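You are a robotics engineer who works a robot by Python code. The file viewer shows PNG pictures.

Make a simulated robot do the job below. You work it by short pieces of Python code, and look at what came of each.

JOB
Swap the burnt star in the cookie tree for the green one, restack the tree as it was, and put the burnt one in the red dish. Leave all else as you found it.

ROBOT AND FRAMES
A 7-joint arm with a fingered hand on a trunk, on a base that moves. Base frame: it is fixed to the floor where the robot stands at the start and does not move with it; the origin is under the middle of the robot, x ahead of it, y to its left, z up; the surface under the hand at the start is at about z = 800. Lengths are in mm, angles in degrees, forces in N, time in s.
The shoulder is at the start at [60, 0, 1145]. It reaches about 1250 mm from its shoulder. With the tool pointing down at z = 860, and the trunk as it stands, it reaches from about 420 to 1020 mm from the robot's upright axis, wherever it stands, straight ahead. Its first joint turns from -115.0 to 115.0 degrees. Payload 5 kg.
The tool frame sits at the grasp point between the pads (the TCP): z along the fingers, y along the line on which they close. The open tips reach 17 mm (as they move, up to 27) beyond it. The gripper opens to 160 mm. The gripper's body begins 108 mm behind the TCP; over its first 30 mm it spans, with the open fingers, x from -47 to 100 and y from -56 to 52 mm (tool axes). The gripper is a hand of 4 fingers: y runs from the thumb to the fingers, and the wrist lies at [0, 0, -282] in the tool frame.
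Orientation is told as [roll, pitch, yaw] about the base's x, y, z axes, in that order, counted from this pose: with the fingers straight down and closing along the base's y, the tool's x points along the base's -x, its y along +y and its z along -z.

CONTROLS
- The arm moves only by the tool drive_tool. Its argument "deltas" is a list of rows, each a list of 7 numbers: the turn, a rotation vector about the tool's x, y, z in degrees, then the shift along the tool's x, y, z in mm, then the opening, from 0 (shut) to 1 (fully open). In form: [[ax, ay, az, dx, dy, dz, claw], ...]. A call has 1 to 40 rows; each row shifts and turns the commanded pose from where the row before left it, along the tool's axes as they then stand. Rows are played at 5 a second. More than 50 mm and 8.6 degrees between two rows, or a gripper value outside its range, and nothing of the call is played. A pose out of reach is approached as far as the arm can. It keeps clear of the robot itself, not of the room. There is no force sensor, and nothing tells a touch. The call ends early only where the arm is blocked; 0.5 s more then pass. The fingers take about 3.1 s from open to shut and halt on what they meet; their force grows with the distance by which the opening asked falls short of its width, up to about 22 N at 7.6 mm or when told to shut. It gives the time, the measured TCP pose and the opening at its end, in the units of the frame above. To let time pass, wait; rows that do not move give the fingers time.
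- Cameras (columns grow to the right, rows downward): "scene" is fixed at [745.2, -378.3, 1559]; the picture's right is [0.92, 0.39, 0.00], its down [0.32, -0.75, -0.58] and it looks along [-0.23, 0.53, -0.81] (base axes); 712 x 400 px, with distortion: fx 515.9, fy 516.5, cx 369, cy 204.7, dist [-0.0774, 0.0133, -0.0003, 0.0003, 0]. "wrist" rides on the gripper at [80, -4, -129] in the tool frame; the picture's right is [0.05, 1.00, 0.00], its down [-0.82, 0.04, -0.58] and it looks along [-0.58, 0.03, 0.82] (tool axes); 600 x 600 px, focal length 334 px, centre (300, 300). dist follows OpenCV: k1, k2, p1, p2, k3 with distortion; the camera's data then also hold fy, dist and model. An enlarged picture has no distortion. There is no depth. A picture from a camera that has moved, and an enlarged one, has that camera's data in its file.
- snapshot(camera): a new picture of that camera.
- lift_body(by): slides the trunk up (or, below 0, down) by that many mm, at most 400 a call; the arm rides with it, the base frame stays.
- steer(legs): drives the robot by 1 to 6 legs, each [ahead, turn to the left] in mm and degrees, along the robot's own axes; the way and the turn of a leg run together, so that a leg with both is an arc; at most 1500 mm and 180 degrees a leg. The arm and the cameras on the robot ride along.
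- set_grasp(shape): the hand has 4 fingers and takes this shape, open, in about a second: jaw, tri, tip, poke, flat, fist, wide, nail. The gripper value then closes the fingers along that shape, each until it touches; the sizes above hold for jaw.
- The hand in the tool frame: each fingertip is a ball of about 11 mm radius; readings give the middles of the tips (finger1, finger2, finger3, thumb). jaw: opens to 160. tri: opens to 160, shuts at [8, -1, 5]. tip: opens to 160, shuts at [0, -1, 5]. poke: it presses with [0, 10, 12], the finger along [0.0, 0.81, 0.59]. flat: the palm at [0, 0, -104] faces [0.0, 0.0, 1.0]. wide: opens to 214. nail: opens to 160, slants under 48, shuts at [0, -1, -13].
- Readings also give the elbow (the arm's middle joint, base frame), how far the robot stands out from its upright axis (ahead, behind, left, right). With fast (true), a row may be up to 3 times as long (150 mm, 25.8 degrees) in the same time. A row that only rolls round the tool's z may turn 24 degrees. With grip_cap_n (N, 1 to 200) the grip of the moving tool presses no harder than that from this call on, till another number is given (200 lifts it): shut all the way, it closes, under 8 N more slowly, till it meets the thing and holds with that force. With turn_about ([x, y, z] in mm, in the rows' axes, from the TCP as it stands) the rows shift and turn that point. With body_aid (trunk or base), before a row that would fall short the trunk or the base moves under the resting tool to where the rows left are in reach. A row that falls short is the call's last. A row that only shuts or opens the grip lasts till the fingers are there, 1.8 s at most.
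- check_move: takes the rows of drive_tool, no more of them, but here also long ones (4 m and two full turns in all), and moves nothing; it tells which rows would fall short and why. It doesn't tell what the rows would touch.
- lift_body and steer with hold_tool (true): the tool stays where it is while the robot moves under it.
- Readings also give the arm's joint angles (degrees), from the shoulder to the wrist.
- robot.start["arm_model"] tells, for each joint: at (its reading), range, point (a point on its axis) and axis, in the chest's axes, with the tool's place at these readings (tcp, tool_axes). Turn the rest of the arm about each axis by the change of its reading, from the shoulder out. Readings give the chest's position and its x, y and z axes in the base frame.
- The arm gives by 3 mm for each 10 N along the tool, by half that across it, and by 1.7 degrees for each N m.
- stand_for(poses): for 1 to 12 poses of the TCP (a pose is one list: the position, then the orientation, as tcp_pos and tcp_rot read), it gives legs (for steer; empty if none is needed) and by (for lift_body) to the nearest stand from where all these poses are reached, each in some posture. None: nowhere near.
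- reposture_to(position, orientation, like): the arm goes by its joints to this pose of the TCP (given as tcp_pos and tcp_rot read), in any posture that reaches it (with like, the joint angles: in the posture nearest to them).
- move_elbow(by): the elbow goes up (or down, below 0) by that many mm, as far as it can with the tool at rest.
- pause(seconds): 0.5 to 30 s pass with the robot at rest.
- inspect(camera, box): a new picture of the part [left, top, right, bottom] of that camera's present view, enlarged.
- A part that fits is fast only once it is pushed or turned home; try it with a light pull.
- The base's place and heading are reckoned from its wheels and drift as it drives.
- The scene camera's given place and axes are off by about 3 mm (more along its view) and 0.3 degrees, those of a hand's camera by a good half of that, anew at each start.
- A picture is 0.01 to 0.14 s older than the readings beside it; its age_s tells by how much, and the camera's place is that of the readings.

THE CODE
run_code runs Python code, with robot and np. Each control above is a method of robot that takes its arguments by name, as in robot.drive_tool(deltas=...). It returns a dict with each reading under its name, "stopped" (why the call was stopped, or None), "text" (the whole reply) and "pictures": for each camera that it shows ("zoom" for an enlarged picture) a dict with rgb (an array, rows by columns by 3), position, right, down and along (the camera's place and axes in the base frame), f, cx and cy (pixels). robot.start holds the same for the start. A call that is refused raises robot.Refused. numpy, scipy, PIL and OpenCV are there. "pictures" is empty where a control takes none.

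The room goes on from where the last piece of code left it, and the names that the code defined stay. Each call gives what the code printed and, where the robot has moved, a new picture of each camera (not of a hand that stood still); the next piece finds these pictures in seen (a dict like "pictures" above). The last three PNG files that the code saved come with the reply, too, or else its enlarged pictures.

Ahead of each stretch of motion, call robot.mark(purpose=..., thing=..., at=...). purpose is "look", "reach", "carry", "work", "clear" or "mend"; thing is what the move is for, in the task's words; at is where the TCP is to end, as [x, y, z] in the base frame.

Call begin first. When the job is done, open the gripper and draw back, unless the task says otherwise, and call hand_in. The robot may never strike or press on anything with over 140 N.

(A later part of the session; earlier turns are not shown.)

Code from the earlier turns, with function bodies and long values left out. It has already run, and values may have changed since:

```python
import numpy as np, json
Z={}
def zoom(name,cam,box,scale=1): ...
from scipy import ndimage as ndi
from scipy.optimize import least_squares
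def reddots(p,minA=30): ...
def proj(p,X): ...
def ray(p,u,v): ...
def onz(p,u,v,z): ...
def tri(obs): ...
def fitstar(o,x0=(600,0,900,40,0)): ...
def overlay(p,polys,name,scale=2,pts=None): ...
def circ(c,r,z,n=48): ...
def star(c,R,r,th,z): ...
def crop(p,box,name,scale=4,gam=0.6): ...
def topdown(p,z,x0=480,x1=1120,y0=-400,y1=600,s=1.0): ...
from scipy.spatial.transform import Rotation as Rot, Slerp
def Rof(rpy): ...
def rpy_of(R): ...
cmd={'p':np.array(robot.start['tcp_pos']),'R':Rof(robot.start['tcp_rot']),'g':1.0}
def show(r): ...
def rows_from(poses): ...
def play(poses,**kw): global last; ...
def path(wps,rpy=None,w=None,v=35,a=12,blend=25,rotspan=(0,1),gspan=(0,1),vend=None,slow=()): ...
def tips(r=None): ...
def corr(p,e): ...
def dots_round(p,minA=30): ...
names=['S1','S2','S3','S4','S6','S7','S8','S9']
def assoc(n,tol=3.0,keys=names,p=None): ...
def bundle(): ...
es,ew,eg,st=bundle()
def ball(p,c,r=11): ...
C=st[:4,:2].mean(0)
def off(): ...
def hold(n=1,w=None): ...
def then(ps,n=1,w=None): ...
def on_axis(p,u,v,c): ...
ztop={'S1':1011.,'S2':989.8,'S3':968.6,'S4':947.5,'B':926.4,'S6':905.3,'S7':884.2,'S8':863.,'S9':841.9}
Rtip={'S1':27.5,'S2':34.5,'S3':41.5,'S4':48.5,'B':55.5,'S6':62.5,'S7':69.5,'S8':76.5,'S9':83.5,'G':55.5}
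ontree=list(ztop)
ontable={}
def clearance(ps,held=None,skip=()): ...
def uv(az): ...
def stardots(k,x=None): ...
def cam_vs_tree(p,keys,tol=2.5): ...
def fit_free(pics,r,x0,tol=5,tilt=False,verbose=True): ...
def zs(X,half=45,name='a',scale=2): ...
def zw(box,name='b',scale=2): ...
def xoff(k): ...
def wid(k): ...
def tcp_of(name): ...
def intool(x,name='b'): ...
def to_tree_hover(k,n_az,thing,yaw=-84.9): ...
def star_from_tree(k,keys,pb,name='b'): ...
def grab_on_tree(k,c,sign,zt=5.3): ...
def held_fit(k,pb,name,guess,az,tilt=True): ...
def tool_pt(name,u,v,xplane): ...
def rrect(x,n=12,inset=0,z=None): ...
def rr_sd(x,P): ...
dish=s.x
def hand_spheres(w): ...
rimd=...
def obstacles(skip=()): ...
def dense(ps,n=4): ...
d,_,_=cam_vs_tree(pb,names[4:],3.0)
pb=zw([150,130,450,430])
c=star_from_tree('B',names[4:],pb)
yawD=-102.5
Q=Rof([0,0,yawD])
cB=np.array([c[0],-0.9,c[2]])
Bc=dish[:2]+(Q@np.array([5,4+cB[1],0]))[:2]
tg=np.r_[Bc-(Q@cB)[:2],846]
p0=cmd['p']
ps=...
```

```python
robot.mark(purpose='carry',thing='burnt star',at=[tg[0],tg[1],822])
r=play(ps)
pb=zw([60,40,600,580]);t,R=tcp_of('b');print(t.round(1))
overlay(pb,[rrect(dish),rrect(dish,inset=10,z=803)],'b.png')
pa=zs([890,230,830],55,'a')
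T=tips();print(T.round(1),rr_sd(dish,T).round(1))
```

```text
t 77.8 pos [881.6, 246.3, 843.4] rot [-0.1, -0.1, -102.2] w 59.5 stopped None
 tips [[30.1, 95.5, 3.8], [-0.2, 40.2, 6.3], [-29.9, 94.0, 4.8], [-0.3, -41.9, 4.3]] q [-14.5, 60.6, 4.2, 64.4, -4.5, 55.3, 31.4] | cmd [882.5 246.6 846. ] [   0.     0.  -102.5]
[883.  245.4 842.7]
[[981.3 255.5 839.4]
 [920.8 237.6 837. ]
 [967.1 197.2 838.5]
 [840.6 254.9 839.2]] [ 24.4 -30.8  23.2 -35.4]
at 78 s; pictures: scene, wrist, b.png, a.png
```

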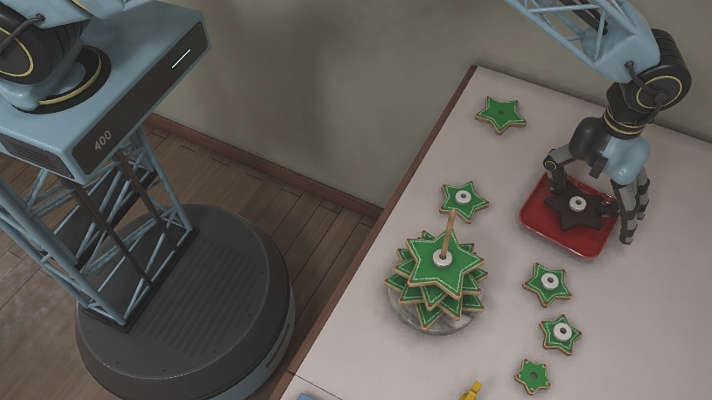

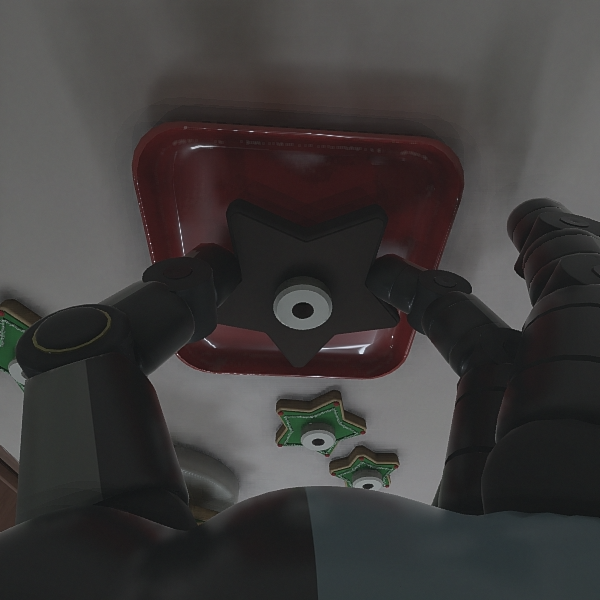

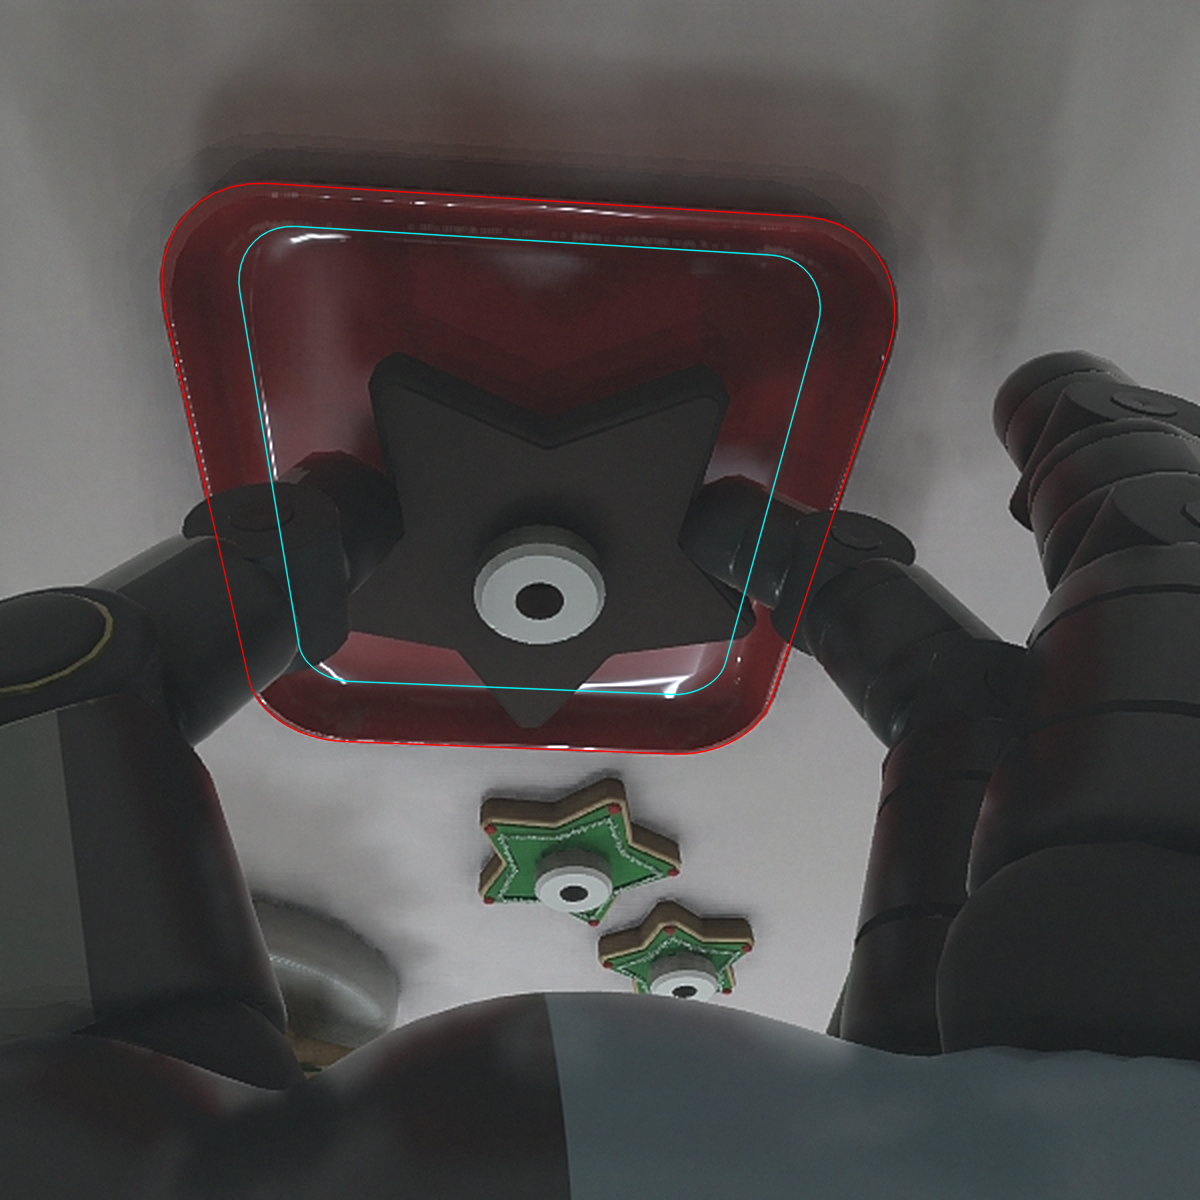

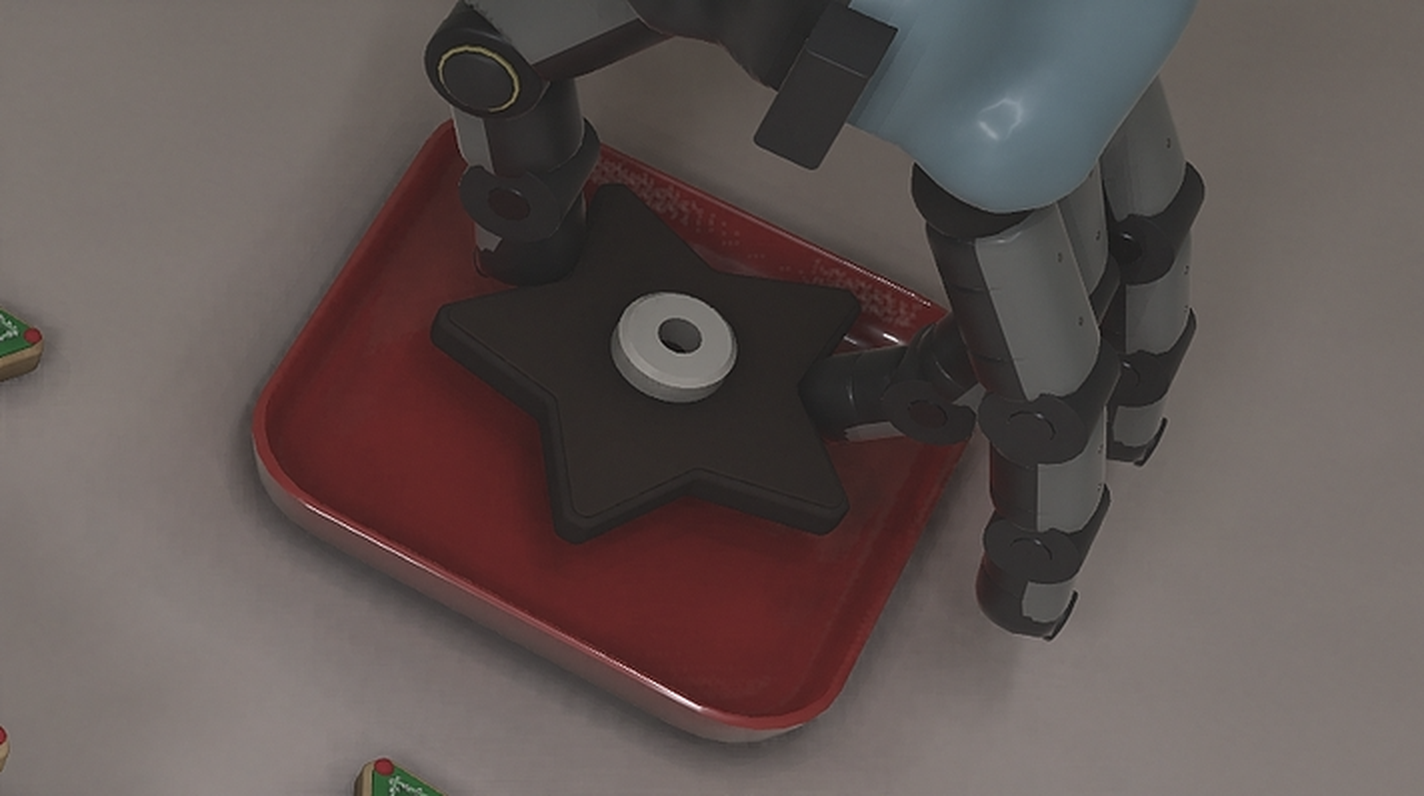

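```python
ps=path([[cmd['p'][0]-0.8,cmd['p'][1]+0.2,823.3]],v=9,a=5,slow=[(-6,0,3.5)])
r=play(ps)
pb=zw([160,150,450,440]);t,R=tcp_of('b');print(t.round(1));Z['B_held']=Z['b']
pa=zs([890,230,820],45,'a')
```

```text
t 79.0 pos [880.9, 245.5, 821.7] rot [0.0, -0.1, -102.3] w 59.5 stopped None
 tips [[30.1, 95.5, 3.8], [-0.7, 39.8, 5.8], [-29.9, 94.0, 4.8], [-0.3, -41.9, 4.3]] q [-14.6, 62.0, 4.1, 64.4, -4.6, 53.8, 31.5] | cmd [881.7 246.8 823.3] [   0.     0.  -102.5]
[882.2 245.7 821.3]
at 79 s; pictures: scene, wrist, b.png, a.png
```

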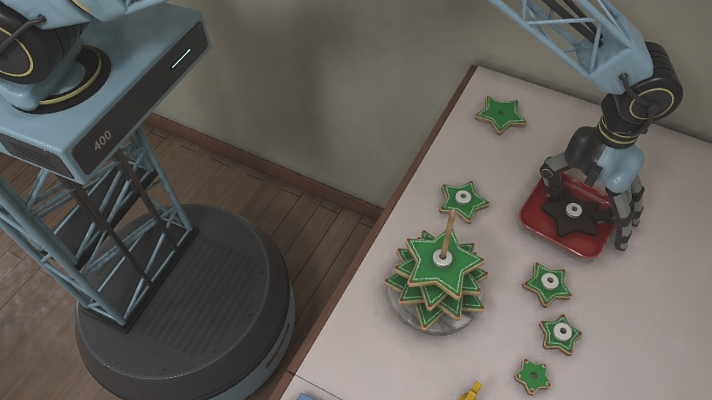

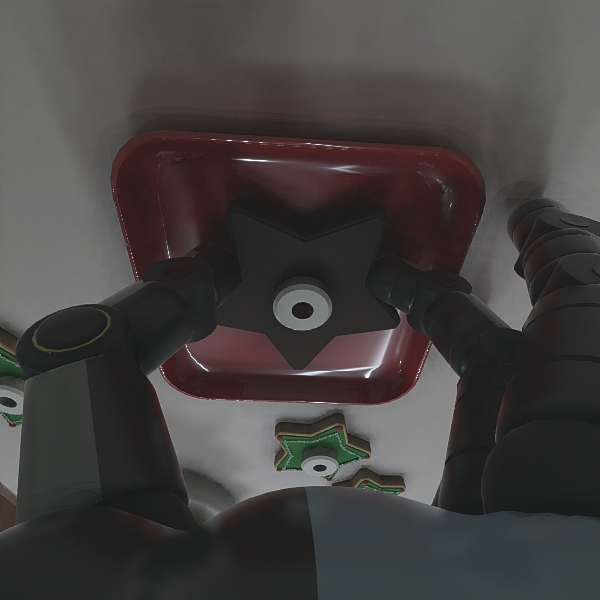

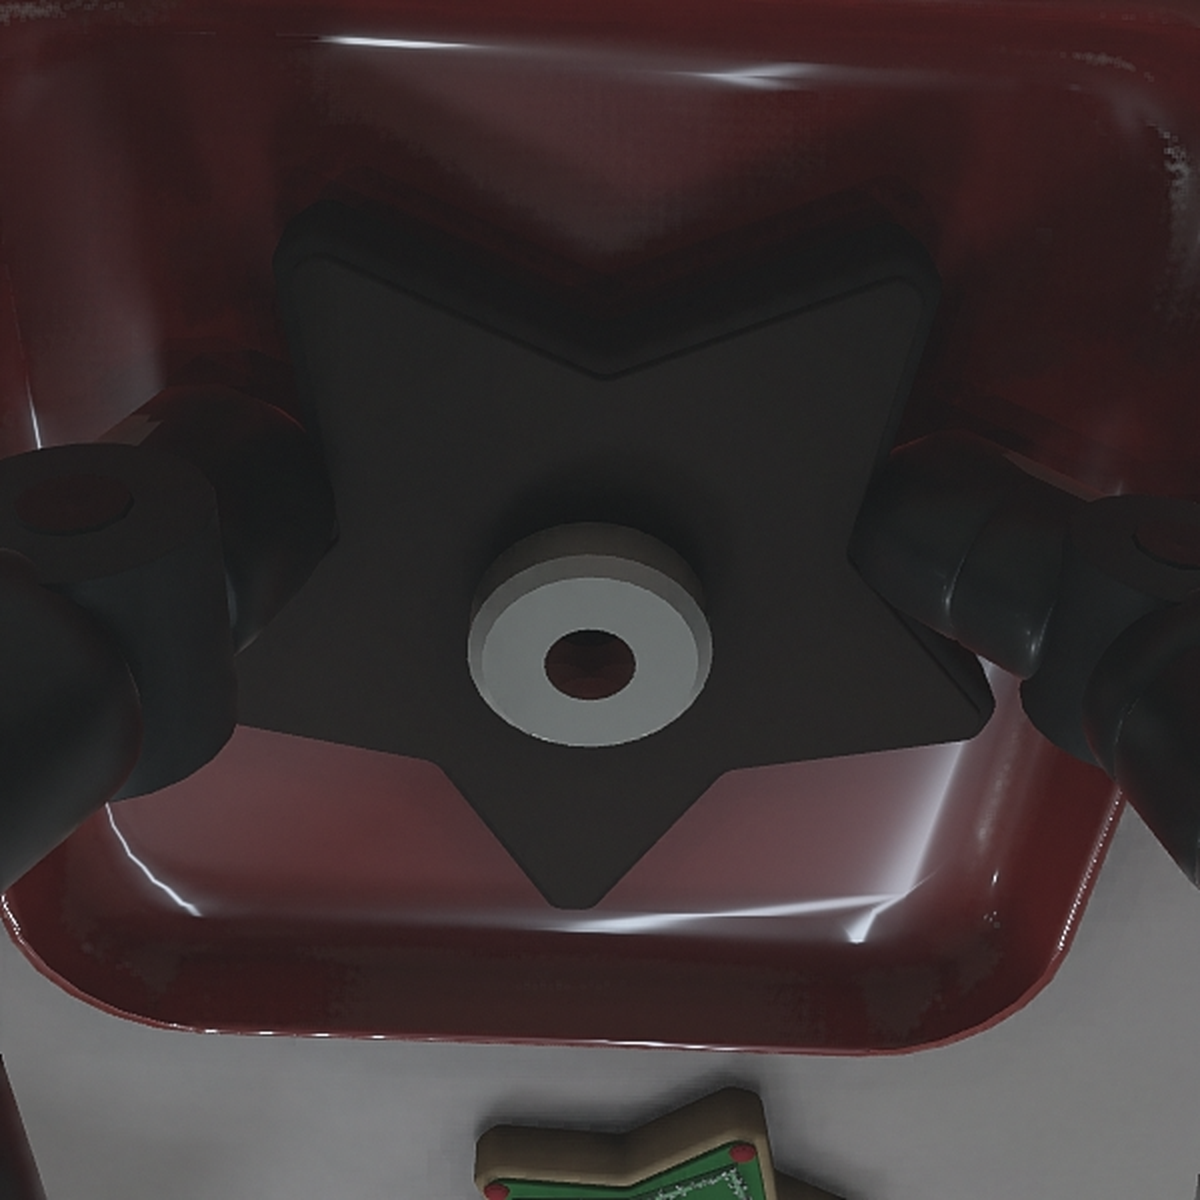

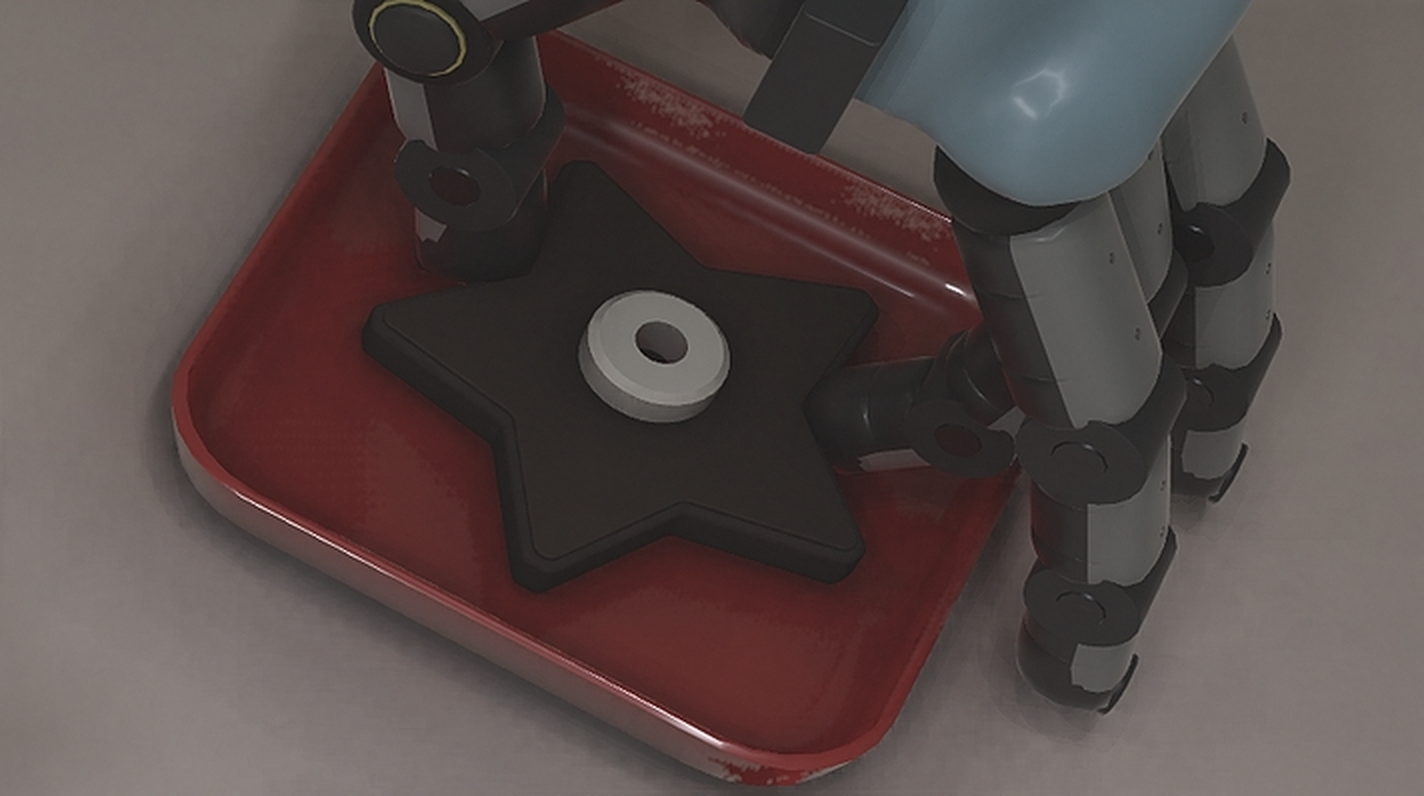

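```python
robot.mark(purpose='clear',thing='burnt star',at=[879,234,852])
r=play(hold(1,70))
def hole_contour(p,guess,rmax=9):
    """edge points of the spacer's top hole near the 3D guess"""
    uv0=proj(p,guess)[0];s=p['f']/np.linalg.norm(guess-p['position'])
    g=ndi.gaussian_filter(p['rgb'].astype(float).mean(2),0.7)
    pts=[]
    for it in range(2):
        pts=[]
        for a in np.linspace(0,2*np.pi,48,endpoint=False):
            rr=np.linspace(2.0,rmax if it==0 else 7.5,90);X=guess+np.stack([rr*np.cos(a),rr*np.sin(a),0*rr],-1);U=proj(p,X)
            v=ndi.map_coordinates(g,[U[:,1],U[:,0]],order=1);dv=np.gradient(ndi.gaussian_filter1d(v,1.5))
            ok=np.nonzero(dv>0.5*dv.max())[0];i=ok[-1]
            while i>0 and dv[i-1]>dv[i]: i-=1
            pts.append(U[i])
        P=np.array([onz(p,u,v,guess[2]) for u,v in pts])
        s_=least_squares(lambda x:np.linalg.norm(P[:,:2]-x[:2],axis=1)-x[2],[*guess[:2],5.25],loss='cauchy',f_scale=0.2)
        guess=np.r_[s_.x[:2],guess[2]]
    return guess,s_.x[2],float(np.median(np.abs(s_.fun)))
pb=zw([220,220,390,390]);pa=zs([878,234,822],34,'a')
g=np.array([879,233.5,824.])
ha,ra,ea=hole_contour(pa,g);hb,rb,eb=hole_contour(pb,g);print(ha.round(2),round(ra,2),ea,hb.round(2),round(rb,2),eb)
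X,e=tri([(pa,*proj(pa,ha)[0]),(pb,*proj(pb,hb)[0])]);print('spacer top',X.round(2),e,'in tool',intool(X));spX=X
overlay(pb,[circ(X,5.25,X[2]),circ(X,12,X[2]),circ(X,14,X[2]-2),circ(X,14,X[2]-10)],'b.png')
```

```text
t 80.5 pos [880.5, 245.9, 821.7] rot [0.0, -0.1, -102.2] w 86.1 stopped None
 tips [[30.1, 95.5, 3.8], [-0.5, 45.2, 6.3], [-29.9, 94.0, 4.8], [-0.6, -49.3, 4.4]] q [-14.6, 62.0, 4.1, 64.4, -4.6, 53.7, 31.5] | cmd [881.7 246.8 823.3] [   0.     0.  -102.5]
[878.61 232.74 824.  ] 5.16 0.031098885360826944 [878.33 231.95 824.  ] 5.16 0.006394030200267409
spacer top [878.45 232.32 824.52] [np.float64(0.06651769282080425), np.float64(0.06651769282083854)] in tool [-14.1   -0.36  -3.09]
at 81 s; pictures: scene, wrist, a.png, b.png
```

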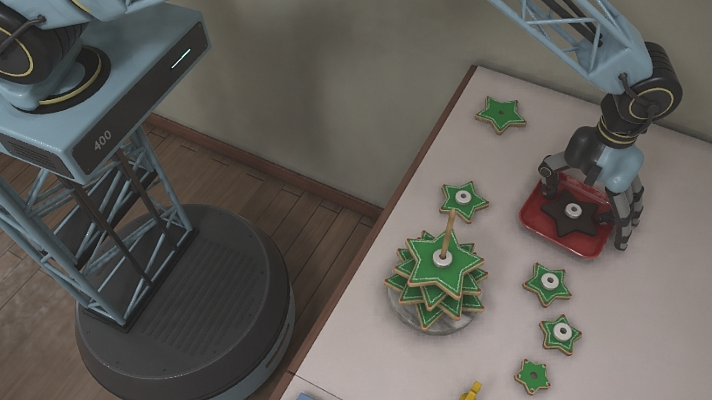

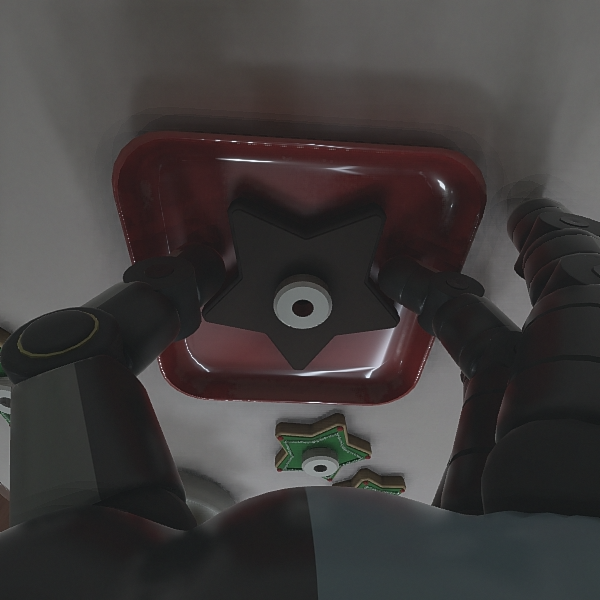

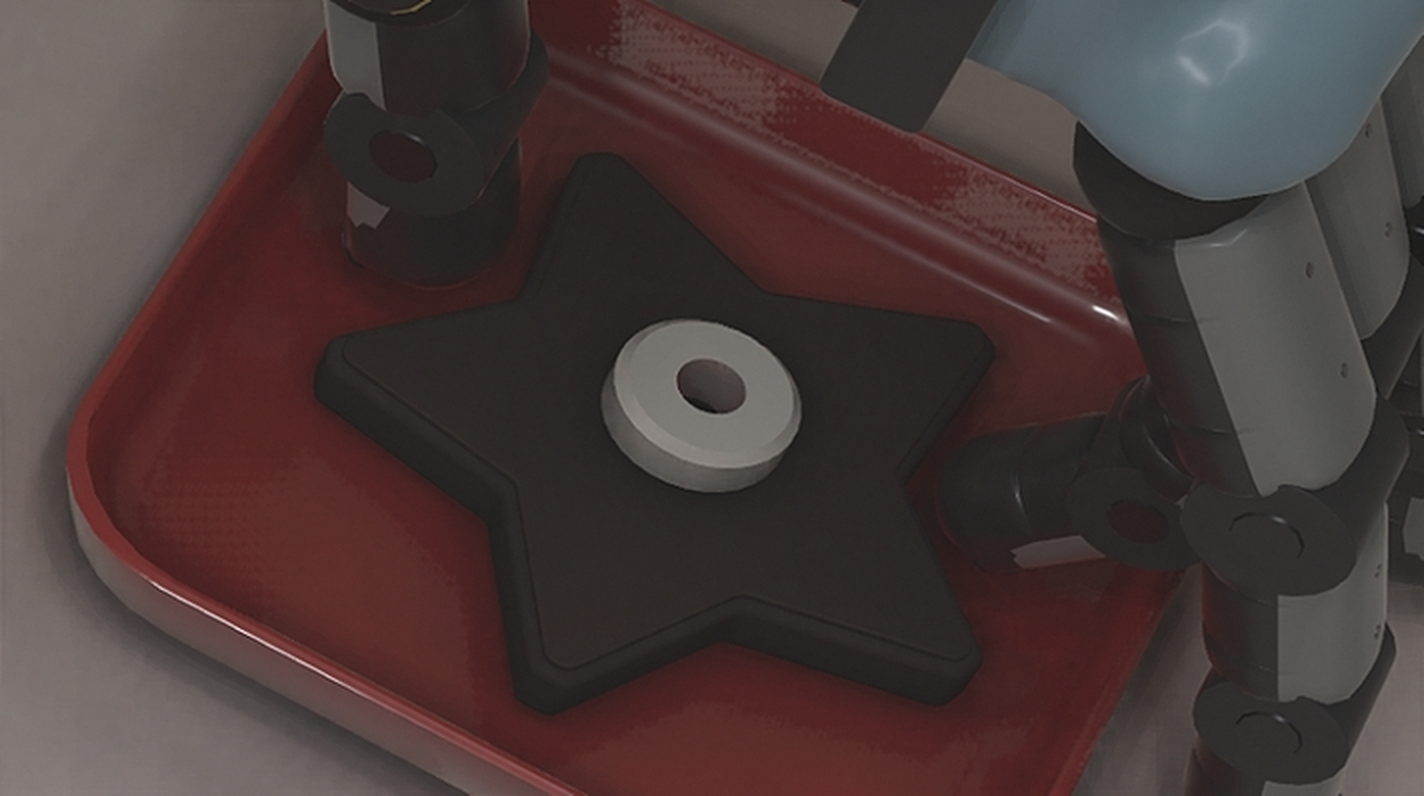

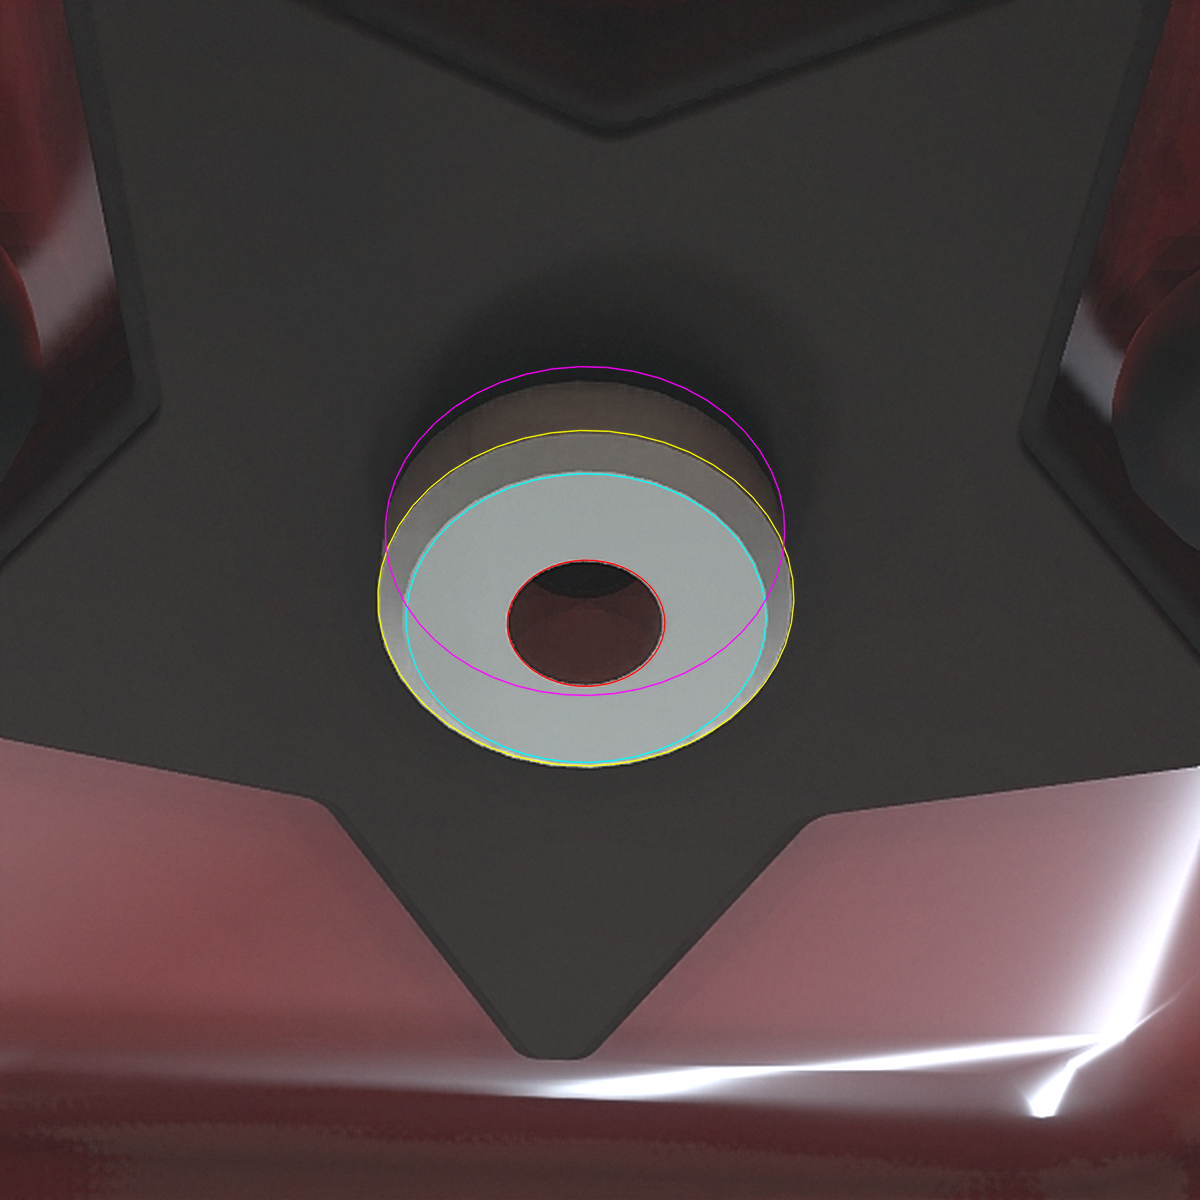

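```python
c=intool(spX);p0=cmd['p'];hov=p0+cmd['R']@np.array([c[0],c[1]+0.6,0]);hov[2]=855
robot.mark(purpose='reach',thing='spacer on the burnt star',at=[hov[0],hov[1],828])
ps=path([[p0[0],p0[1],850],hov],v=18,a=8,blend=14,slow=[(0,5,5)])
r=play(ps)
last=robot.set_grasp(shape='nail');cmd['g']=1.0;show(last)
ps=path([hov-[0,0,6]],w=38,v=1.0,a=3)
print(len(ps))
ps=[(hov-[0,0,6*(i+1)/10],cmd['R'],(160-(160-38)*(i+1)/10)/160) for i in range(10)]
r=play(then(ps,2))
pb=zw([170,170,440,440]);pa=zs([878,234,835],40,'a');T=tips();print(T.round(1))
```

```text
t 81.9 pos [878.1, 233.4, 852.9] rot [0.0, 0.0, -102.2] w 68.9 stopped None
 tips [[30.5, 122.4, -13.0], [-0.3, 44.0, 5.8], [-29.9, 125.4, -14.8], [-0.4, -46.9, 4.1]] q [-13.7, 59.0, 4.2, 66.5, -4.4, 54.8, 30.6] | cmd [878.9 233.  855. ] [   0.     0.  -102.5]
t 82.8 pos [878.2, 233.3, 852.5] rot [-0.1, -0.1, -102.3] w 160.1 stopped None
 tips [[29.4, 122.4, -11.8], [-0.1, 90.2, 7.1], [-29.9, 125.4, -14.8], [-0.3, -90.2, 5.0]] q [-13.7, 59.0, 4.1, 66.4, -4.4, 54.8, 30.6] | cmd [878.9 233.  855. ] [   0.     0.  -102.5]
6
t 90.6 pos [878.3, 232.3, 847.0] rot [-0.1, -0.1, -102.3] w 37.7 stopped None
 tips [[30.0, 123.0, -13.7], [0.1, 30.3, -11.6], [-30.7, 122.3, -11.7], [-0.5, -31.9, -13.9]] q [-13.7, 59.5, 4.1, 66.3, -4.4, 54.5, 30.6] | cmd [878.9 233.  849. ] [   0.     0.  -102.5]
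[[1004.9  235.4  860.4]
 [ 907.9  226.   858.5]
 [ 991.3  176.3  858.5]
 [ 847.1  238.6  861. ]]
at 91 s; pictures: scene, wrist, b.png, a.png
```

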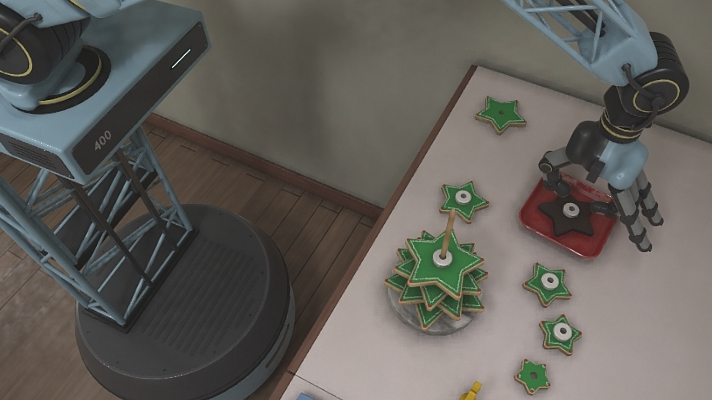

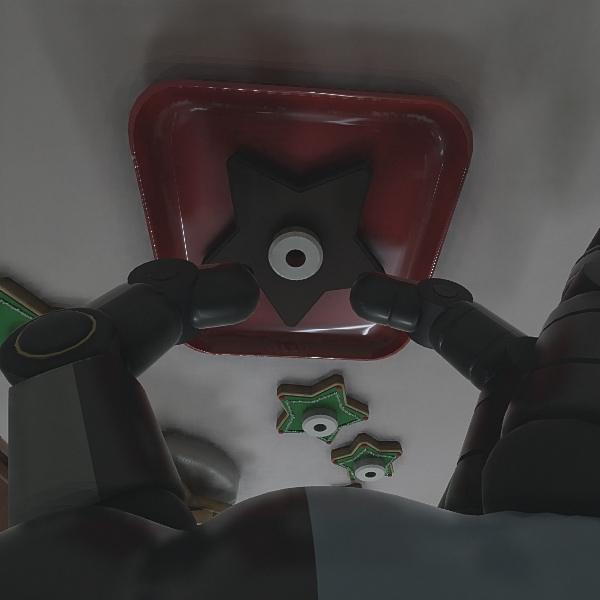

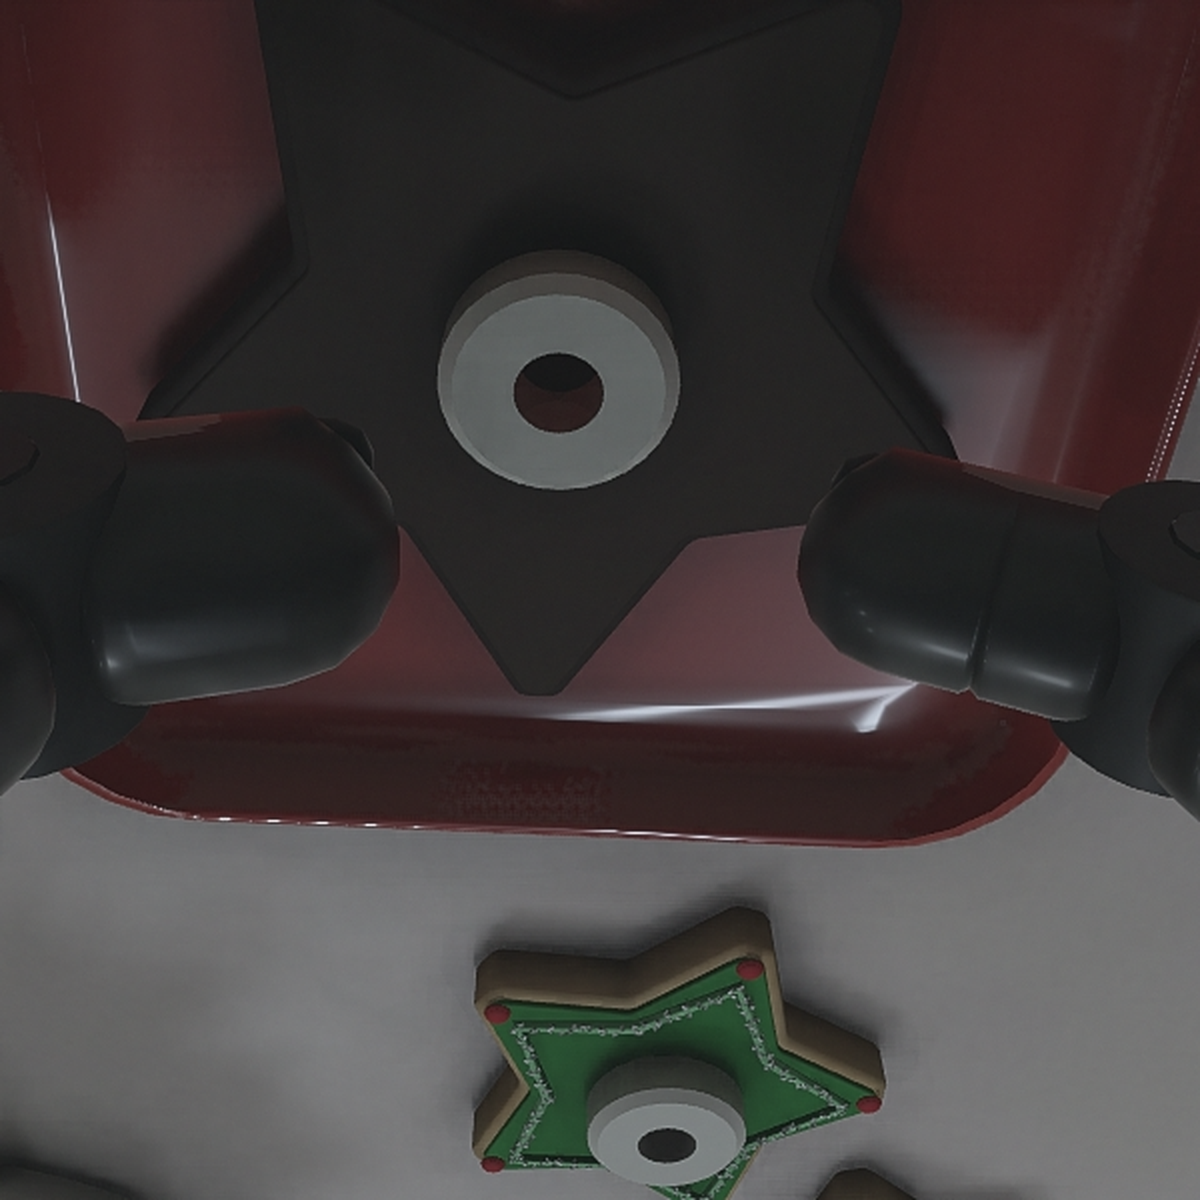

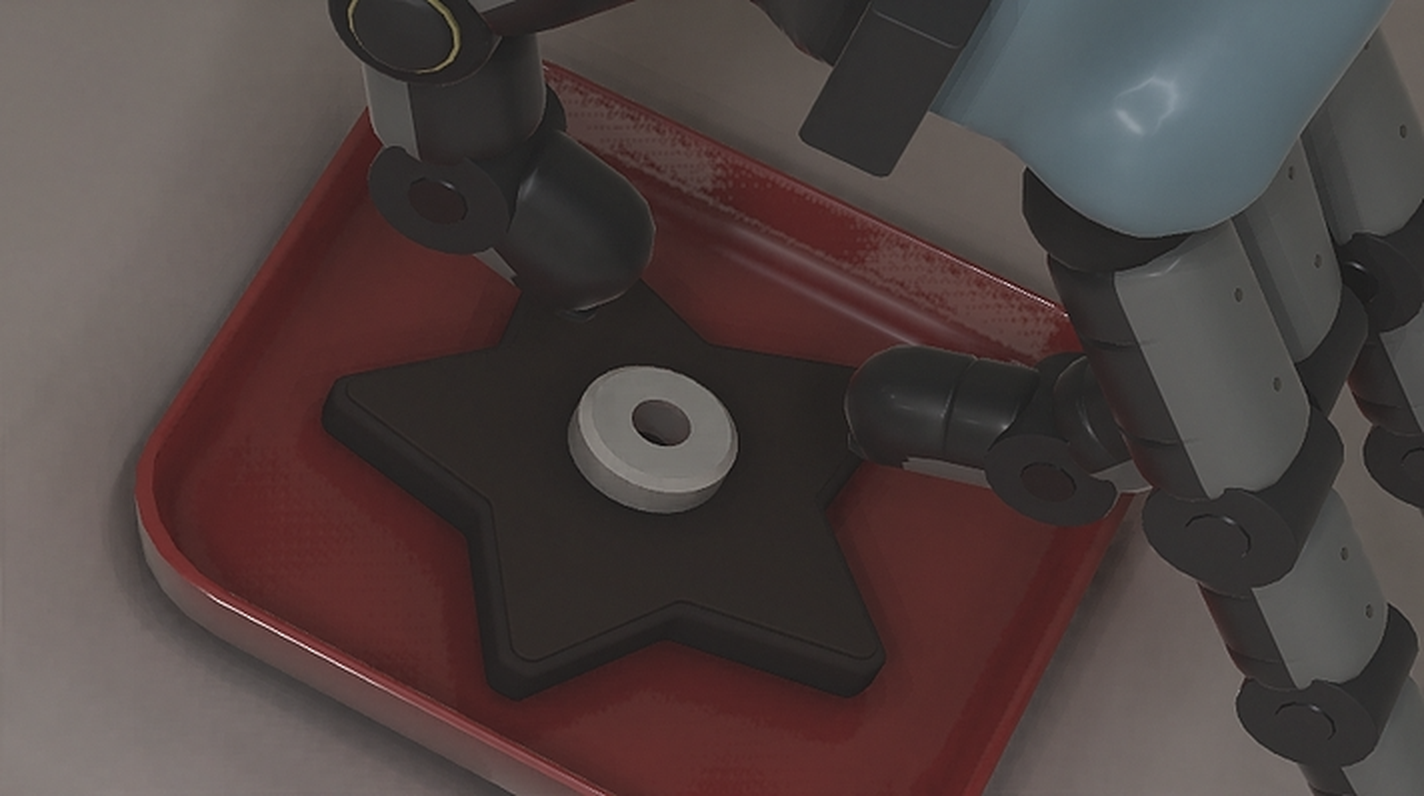

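```python
pb=zw([195,240,415,330],'b');pa=zs([878,232,850],22,'a')
print(Z['b']['rgb'].shape)
crop(Z['b'],(0,150,600,450),'c1.png',2,0.55);crop(Z['a'],(0,0,712,398),'c2.png',2,0.55)
```

```text
(600, 600, 3)
at 91 s; pictures: a.png, c1.png, c2.png
```

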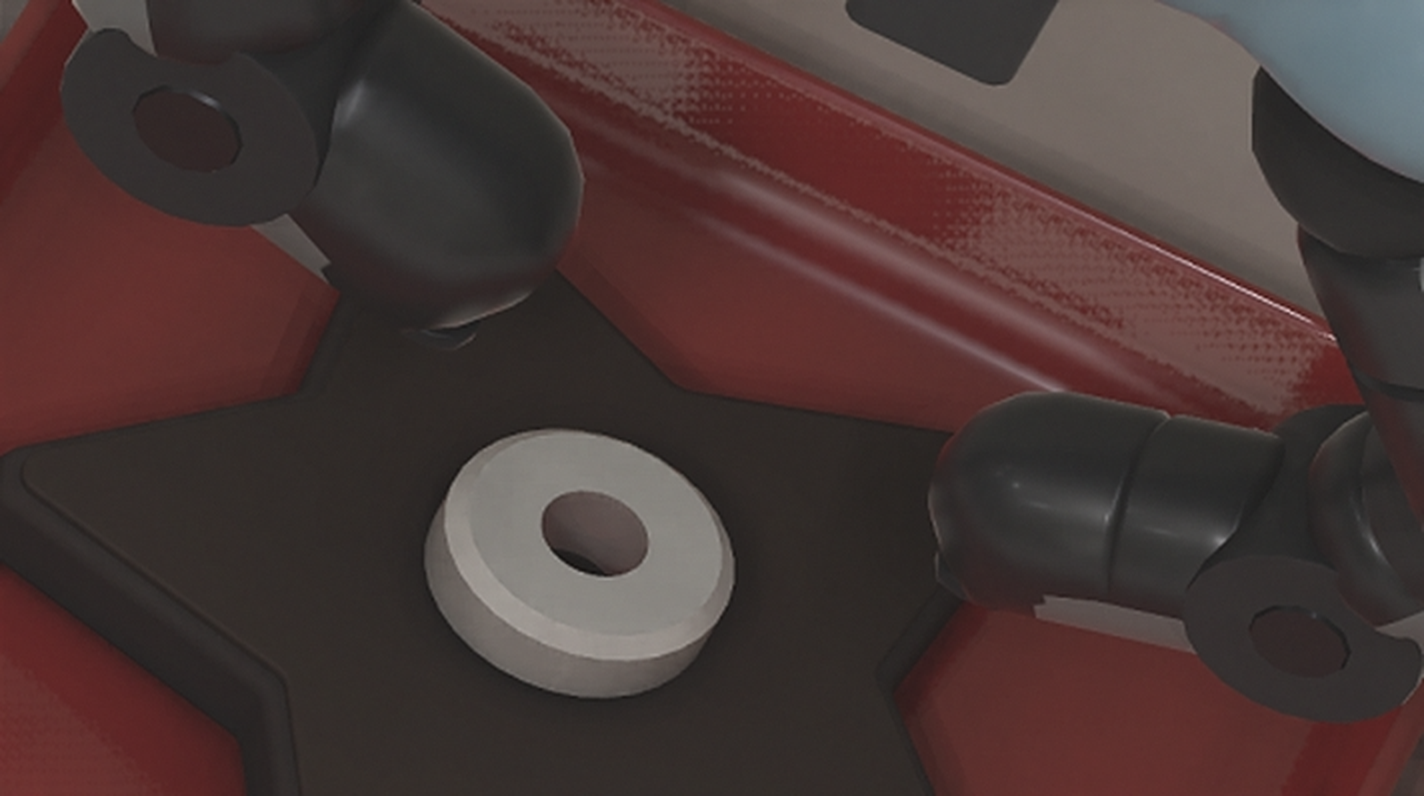

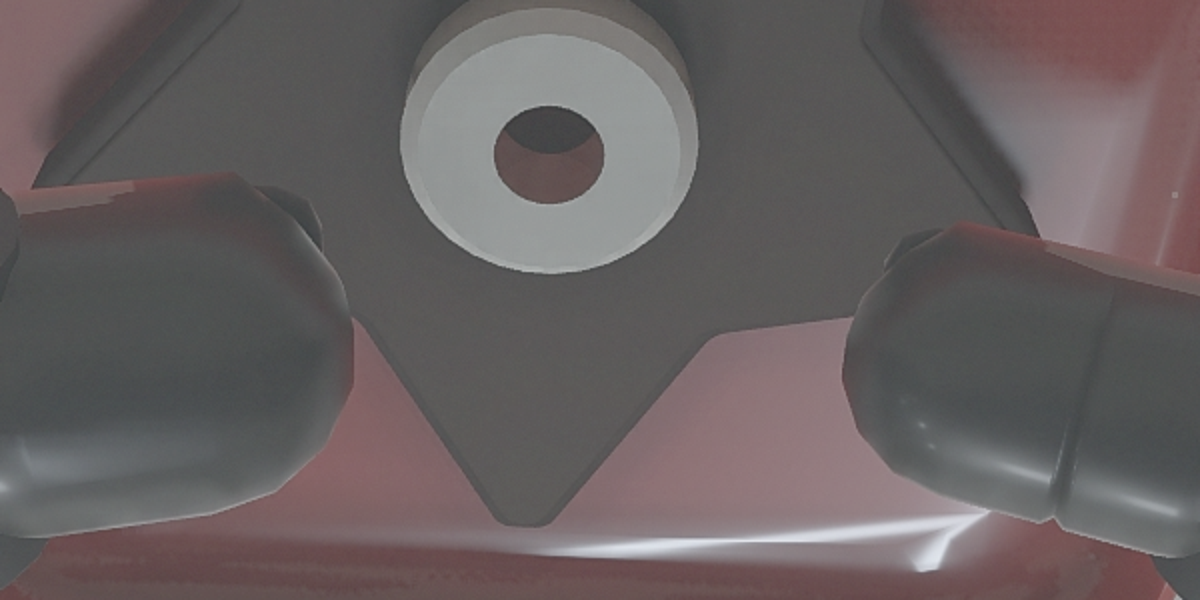

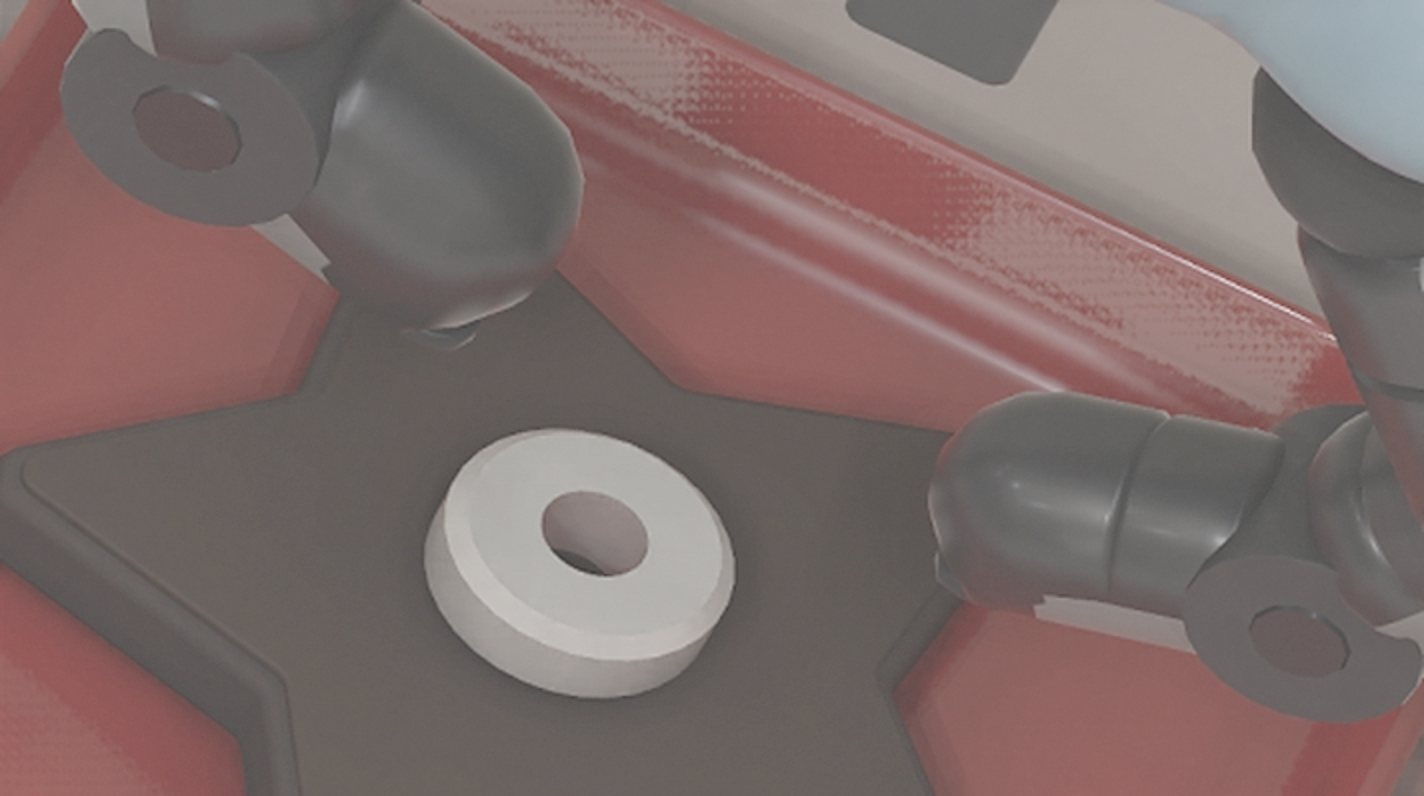

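```python
t,R=tcp_of('b')
def tl(X): return (R.T@(X-t)).round(1)
def sc_tool(u,v,xp):
    o=R.T@(pa['position']-t);d=R.T@ray(pa,u,v);return (o+d*(xp-o[0])/d[0]).round(1)
for nm,(uw,vw),(us,vs) in [('thumb nail',(320,235),(472,338)),('finger nail',(884,268),(934,563))]:
    X,e=tri([(pb,uw/2,vw/2+150),(pa,us/2,vs/2)]);print(nm,tl(X),np.round(e,1),tool_pt('b',uw/2,vw/2+150,0),sc_tool(us/2,vs/2,0))
print('finger joint',sc_tool(1298/2,640/2,-12.5),'thumb joint',sc_tool(188/2,128/2,-14))
g=spX.copy();ha,ra,ea=hole_contour(pa,g);hb,rb,eb=hole_contour(zw([215,180,375,340],'c',1),g)
pc=corr(Z['c'],ew);X,e=tri([(pa,*proj(pa,ha)[0]),(pc,*proj(pc,hb)[0])]);print(X.round(2),intool(X,'c'),ra,rb)
```

```text
thumb nail [  0.6 -23.9   2.5] [0.2 0.2] [  0.  -23.8   3.5] [  0.  -24.    1.9]
finger nail [ 0.2 23.3  2. ] [0.5 0.5] [ 0.  23.9  2.3] [ 0.  22.8  1.9]
finger joint [-12.5  52.6 -24.6] thumb joint [-14.  -55.3 -23.4]
[874.96 231.42 824.66] [-0.09 -5.   19.7 ] 5.109781089053216 5.104227923186444
at 91 s; pictures: c.png
```

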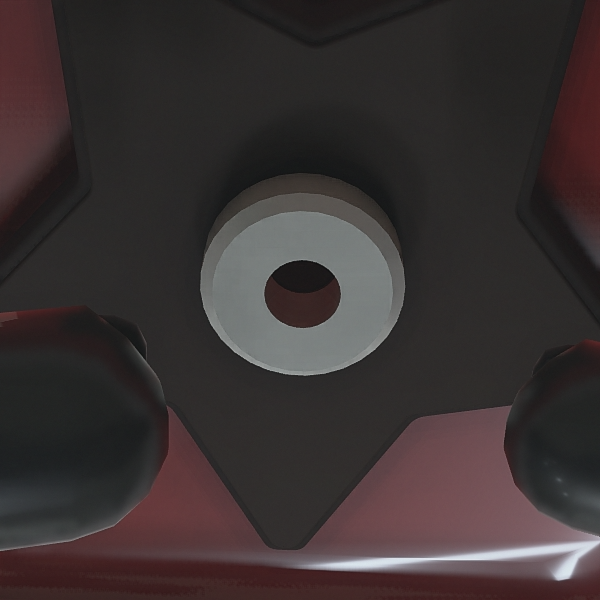

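```python
spX=X
p=corr(robot.inspect(camera='scene',box=[490,160,670,265])['pictures']['zoom'],es)
overlay(p,[rrect(dish),star(spX,59,31.5,59.1-17.6,812.7),circ(spX,14,spX[2]-2)],'o1.png')
```

```text
at 91 s; pictures: o1.png
```

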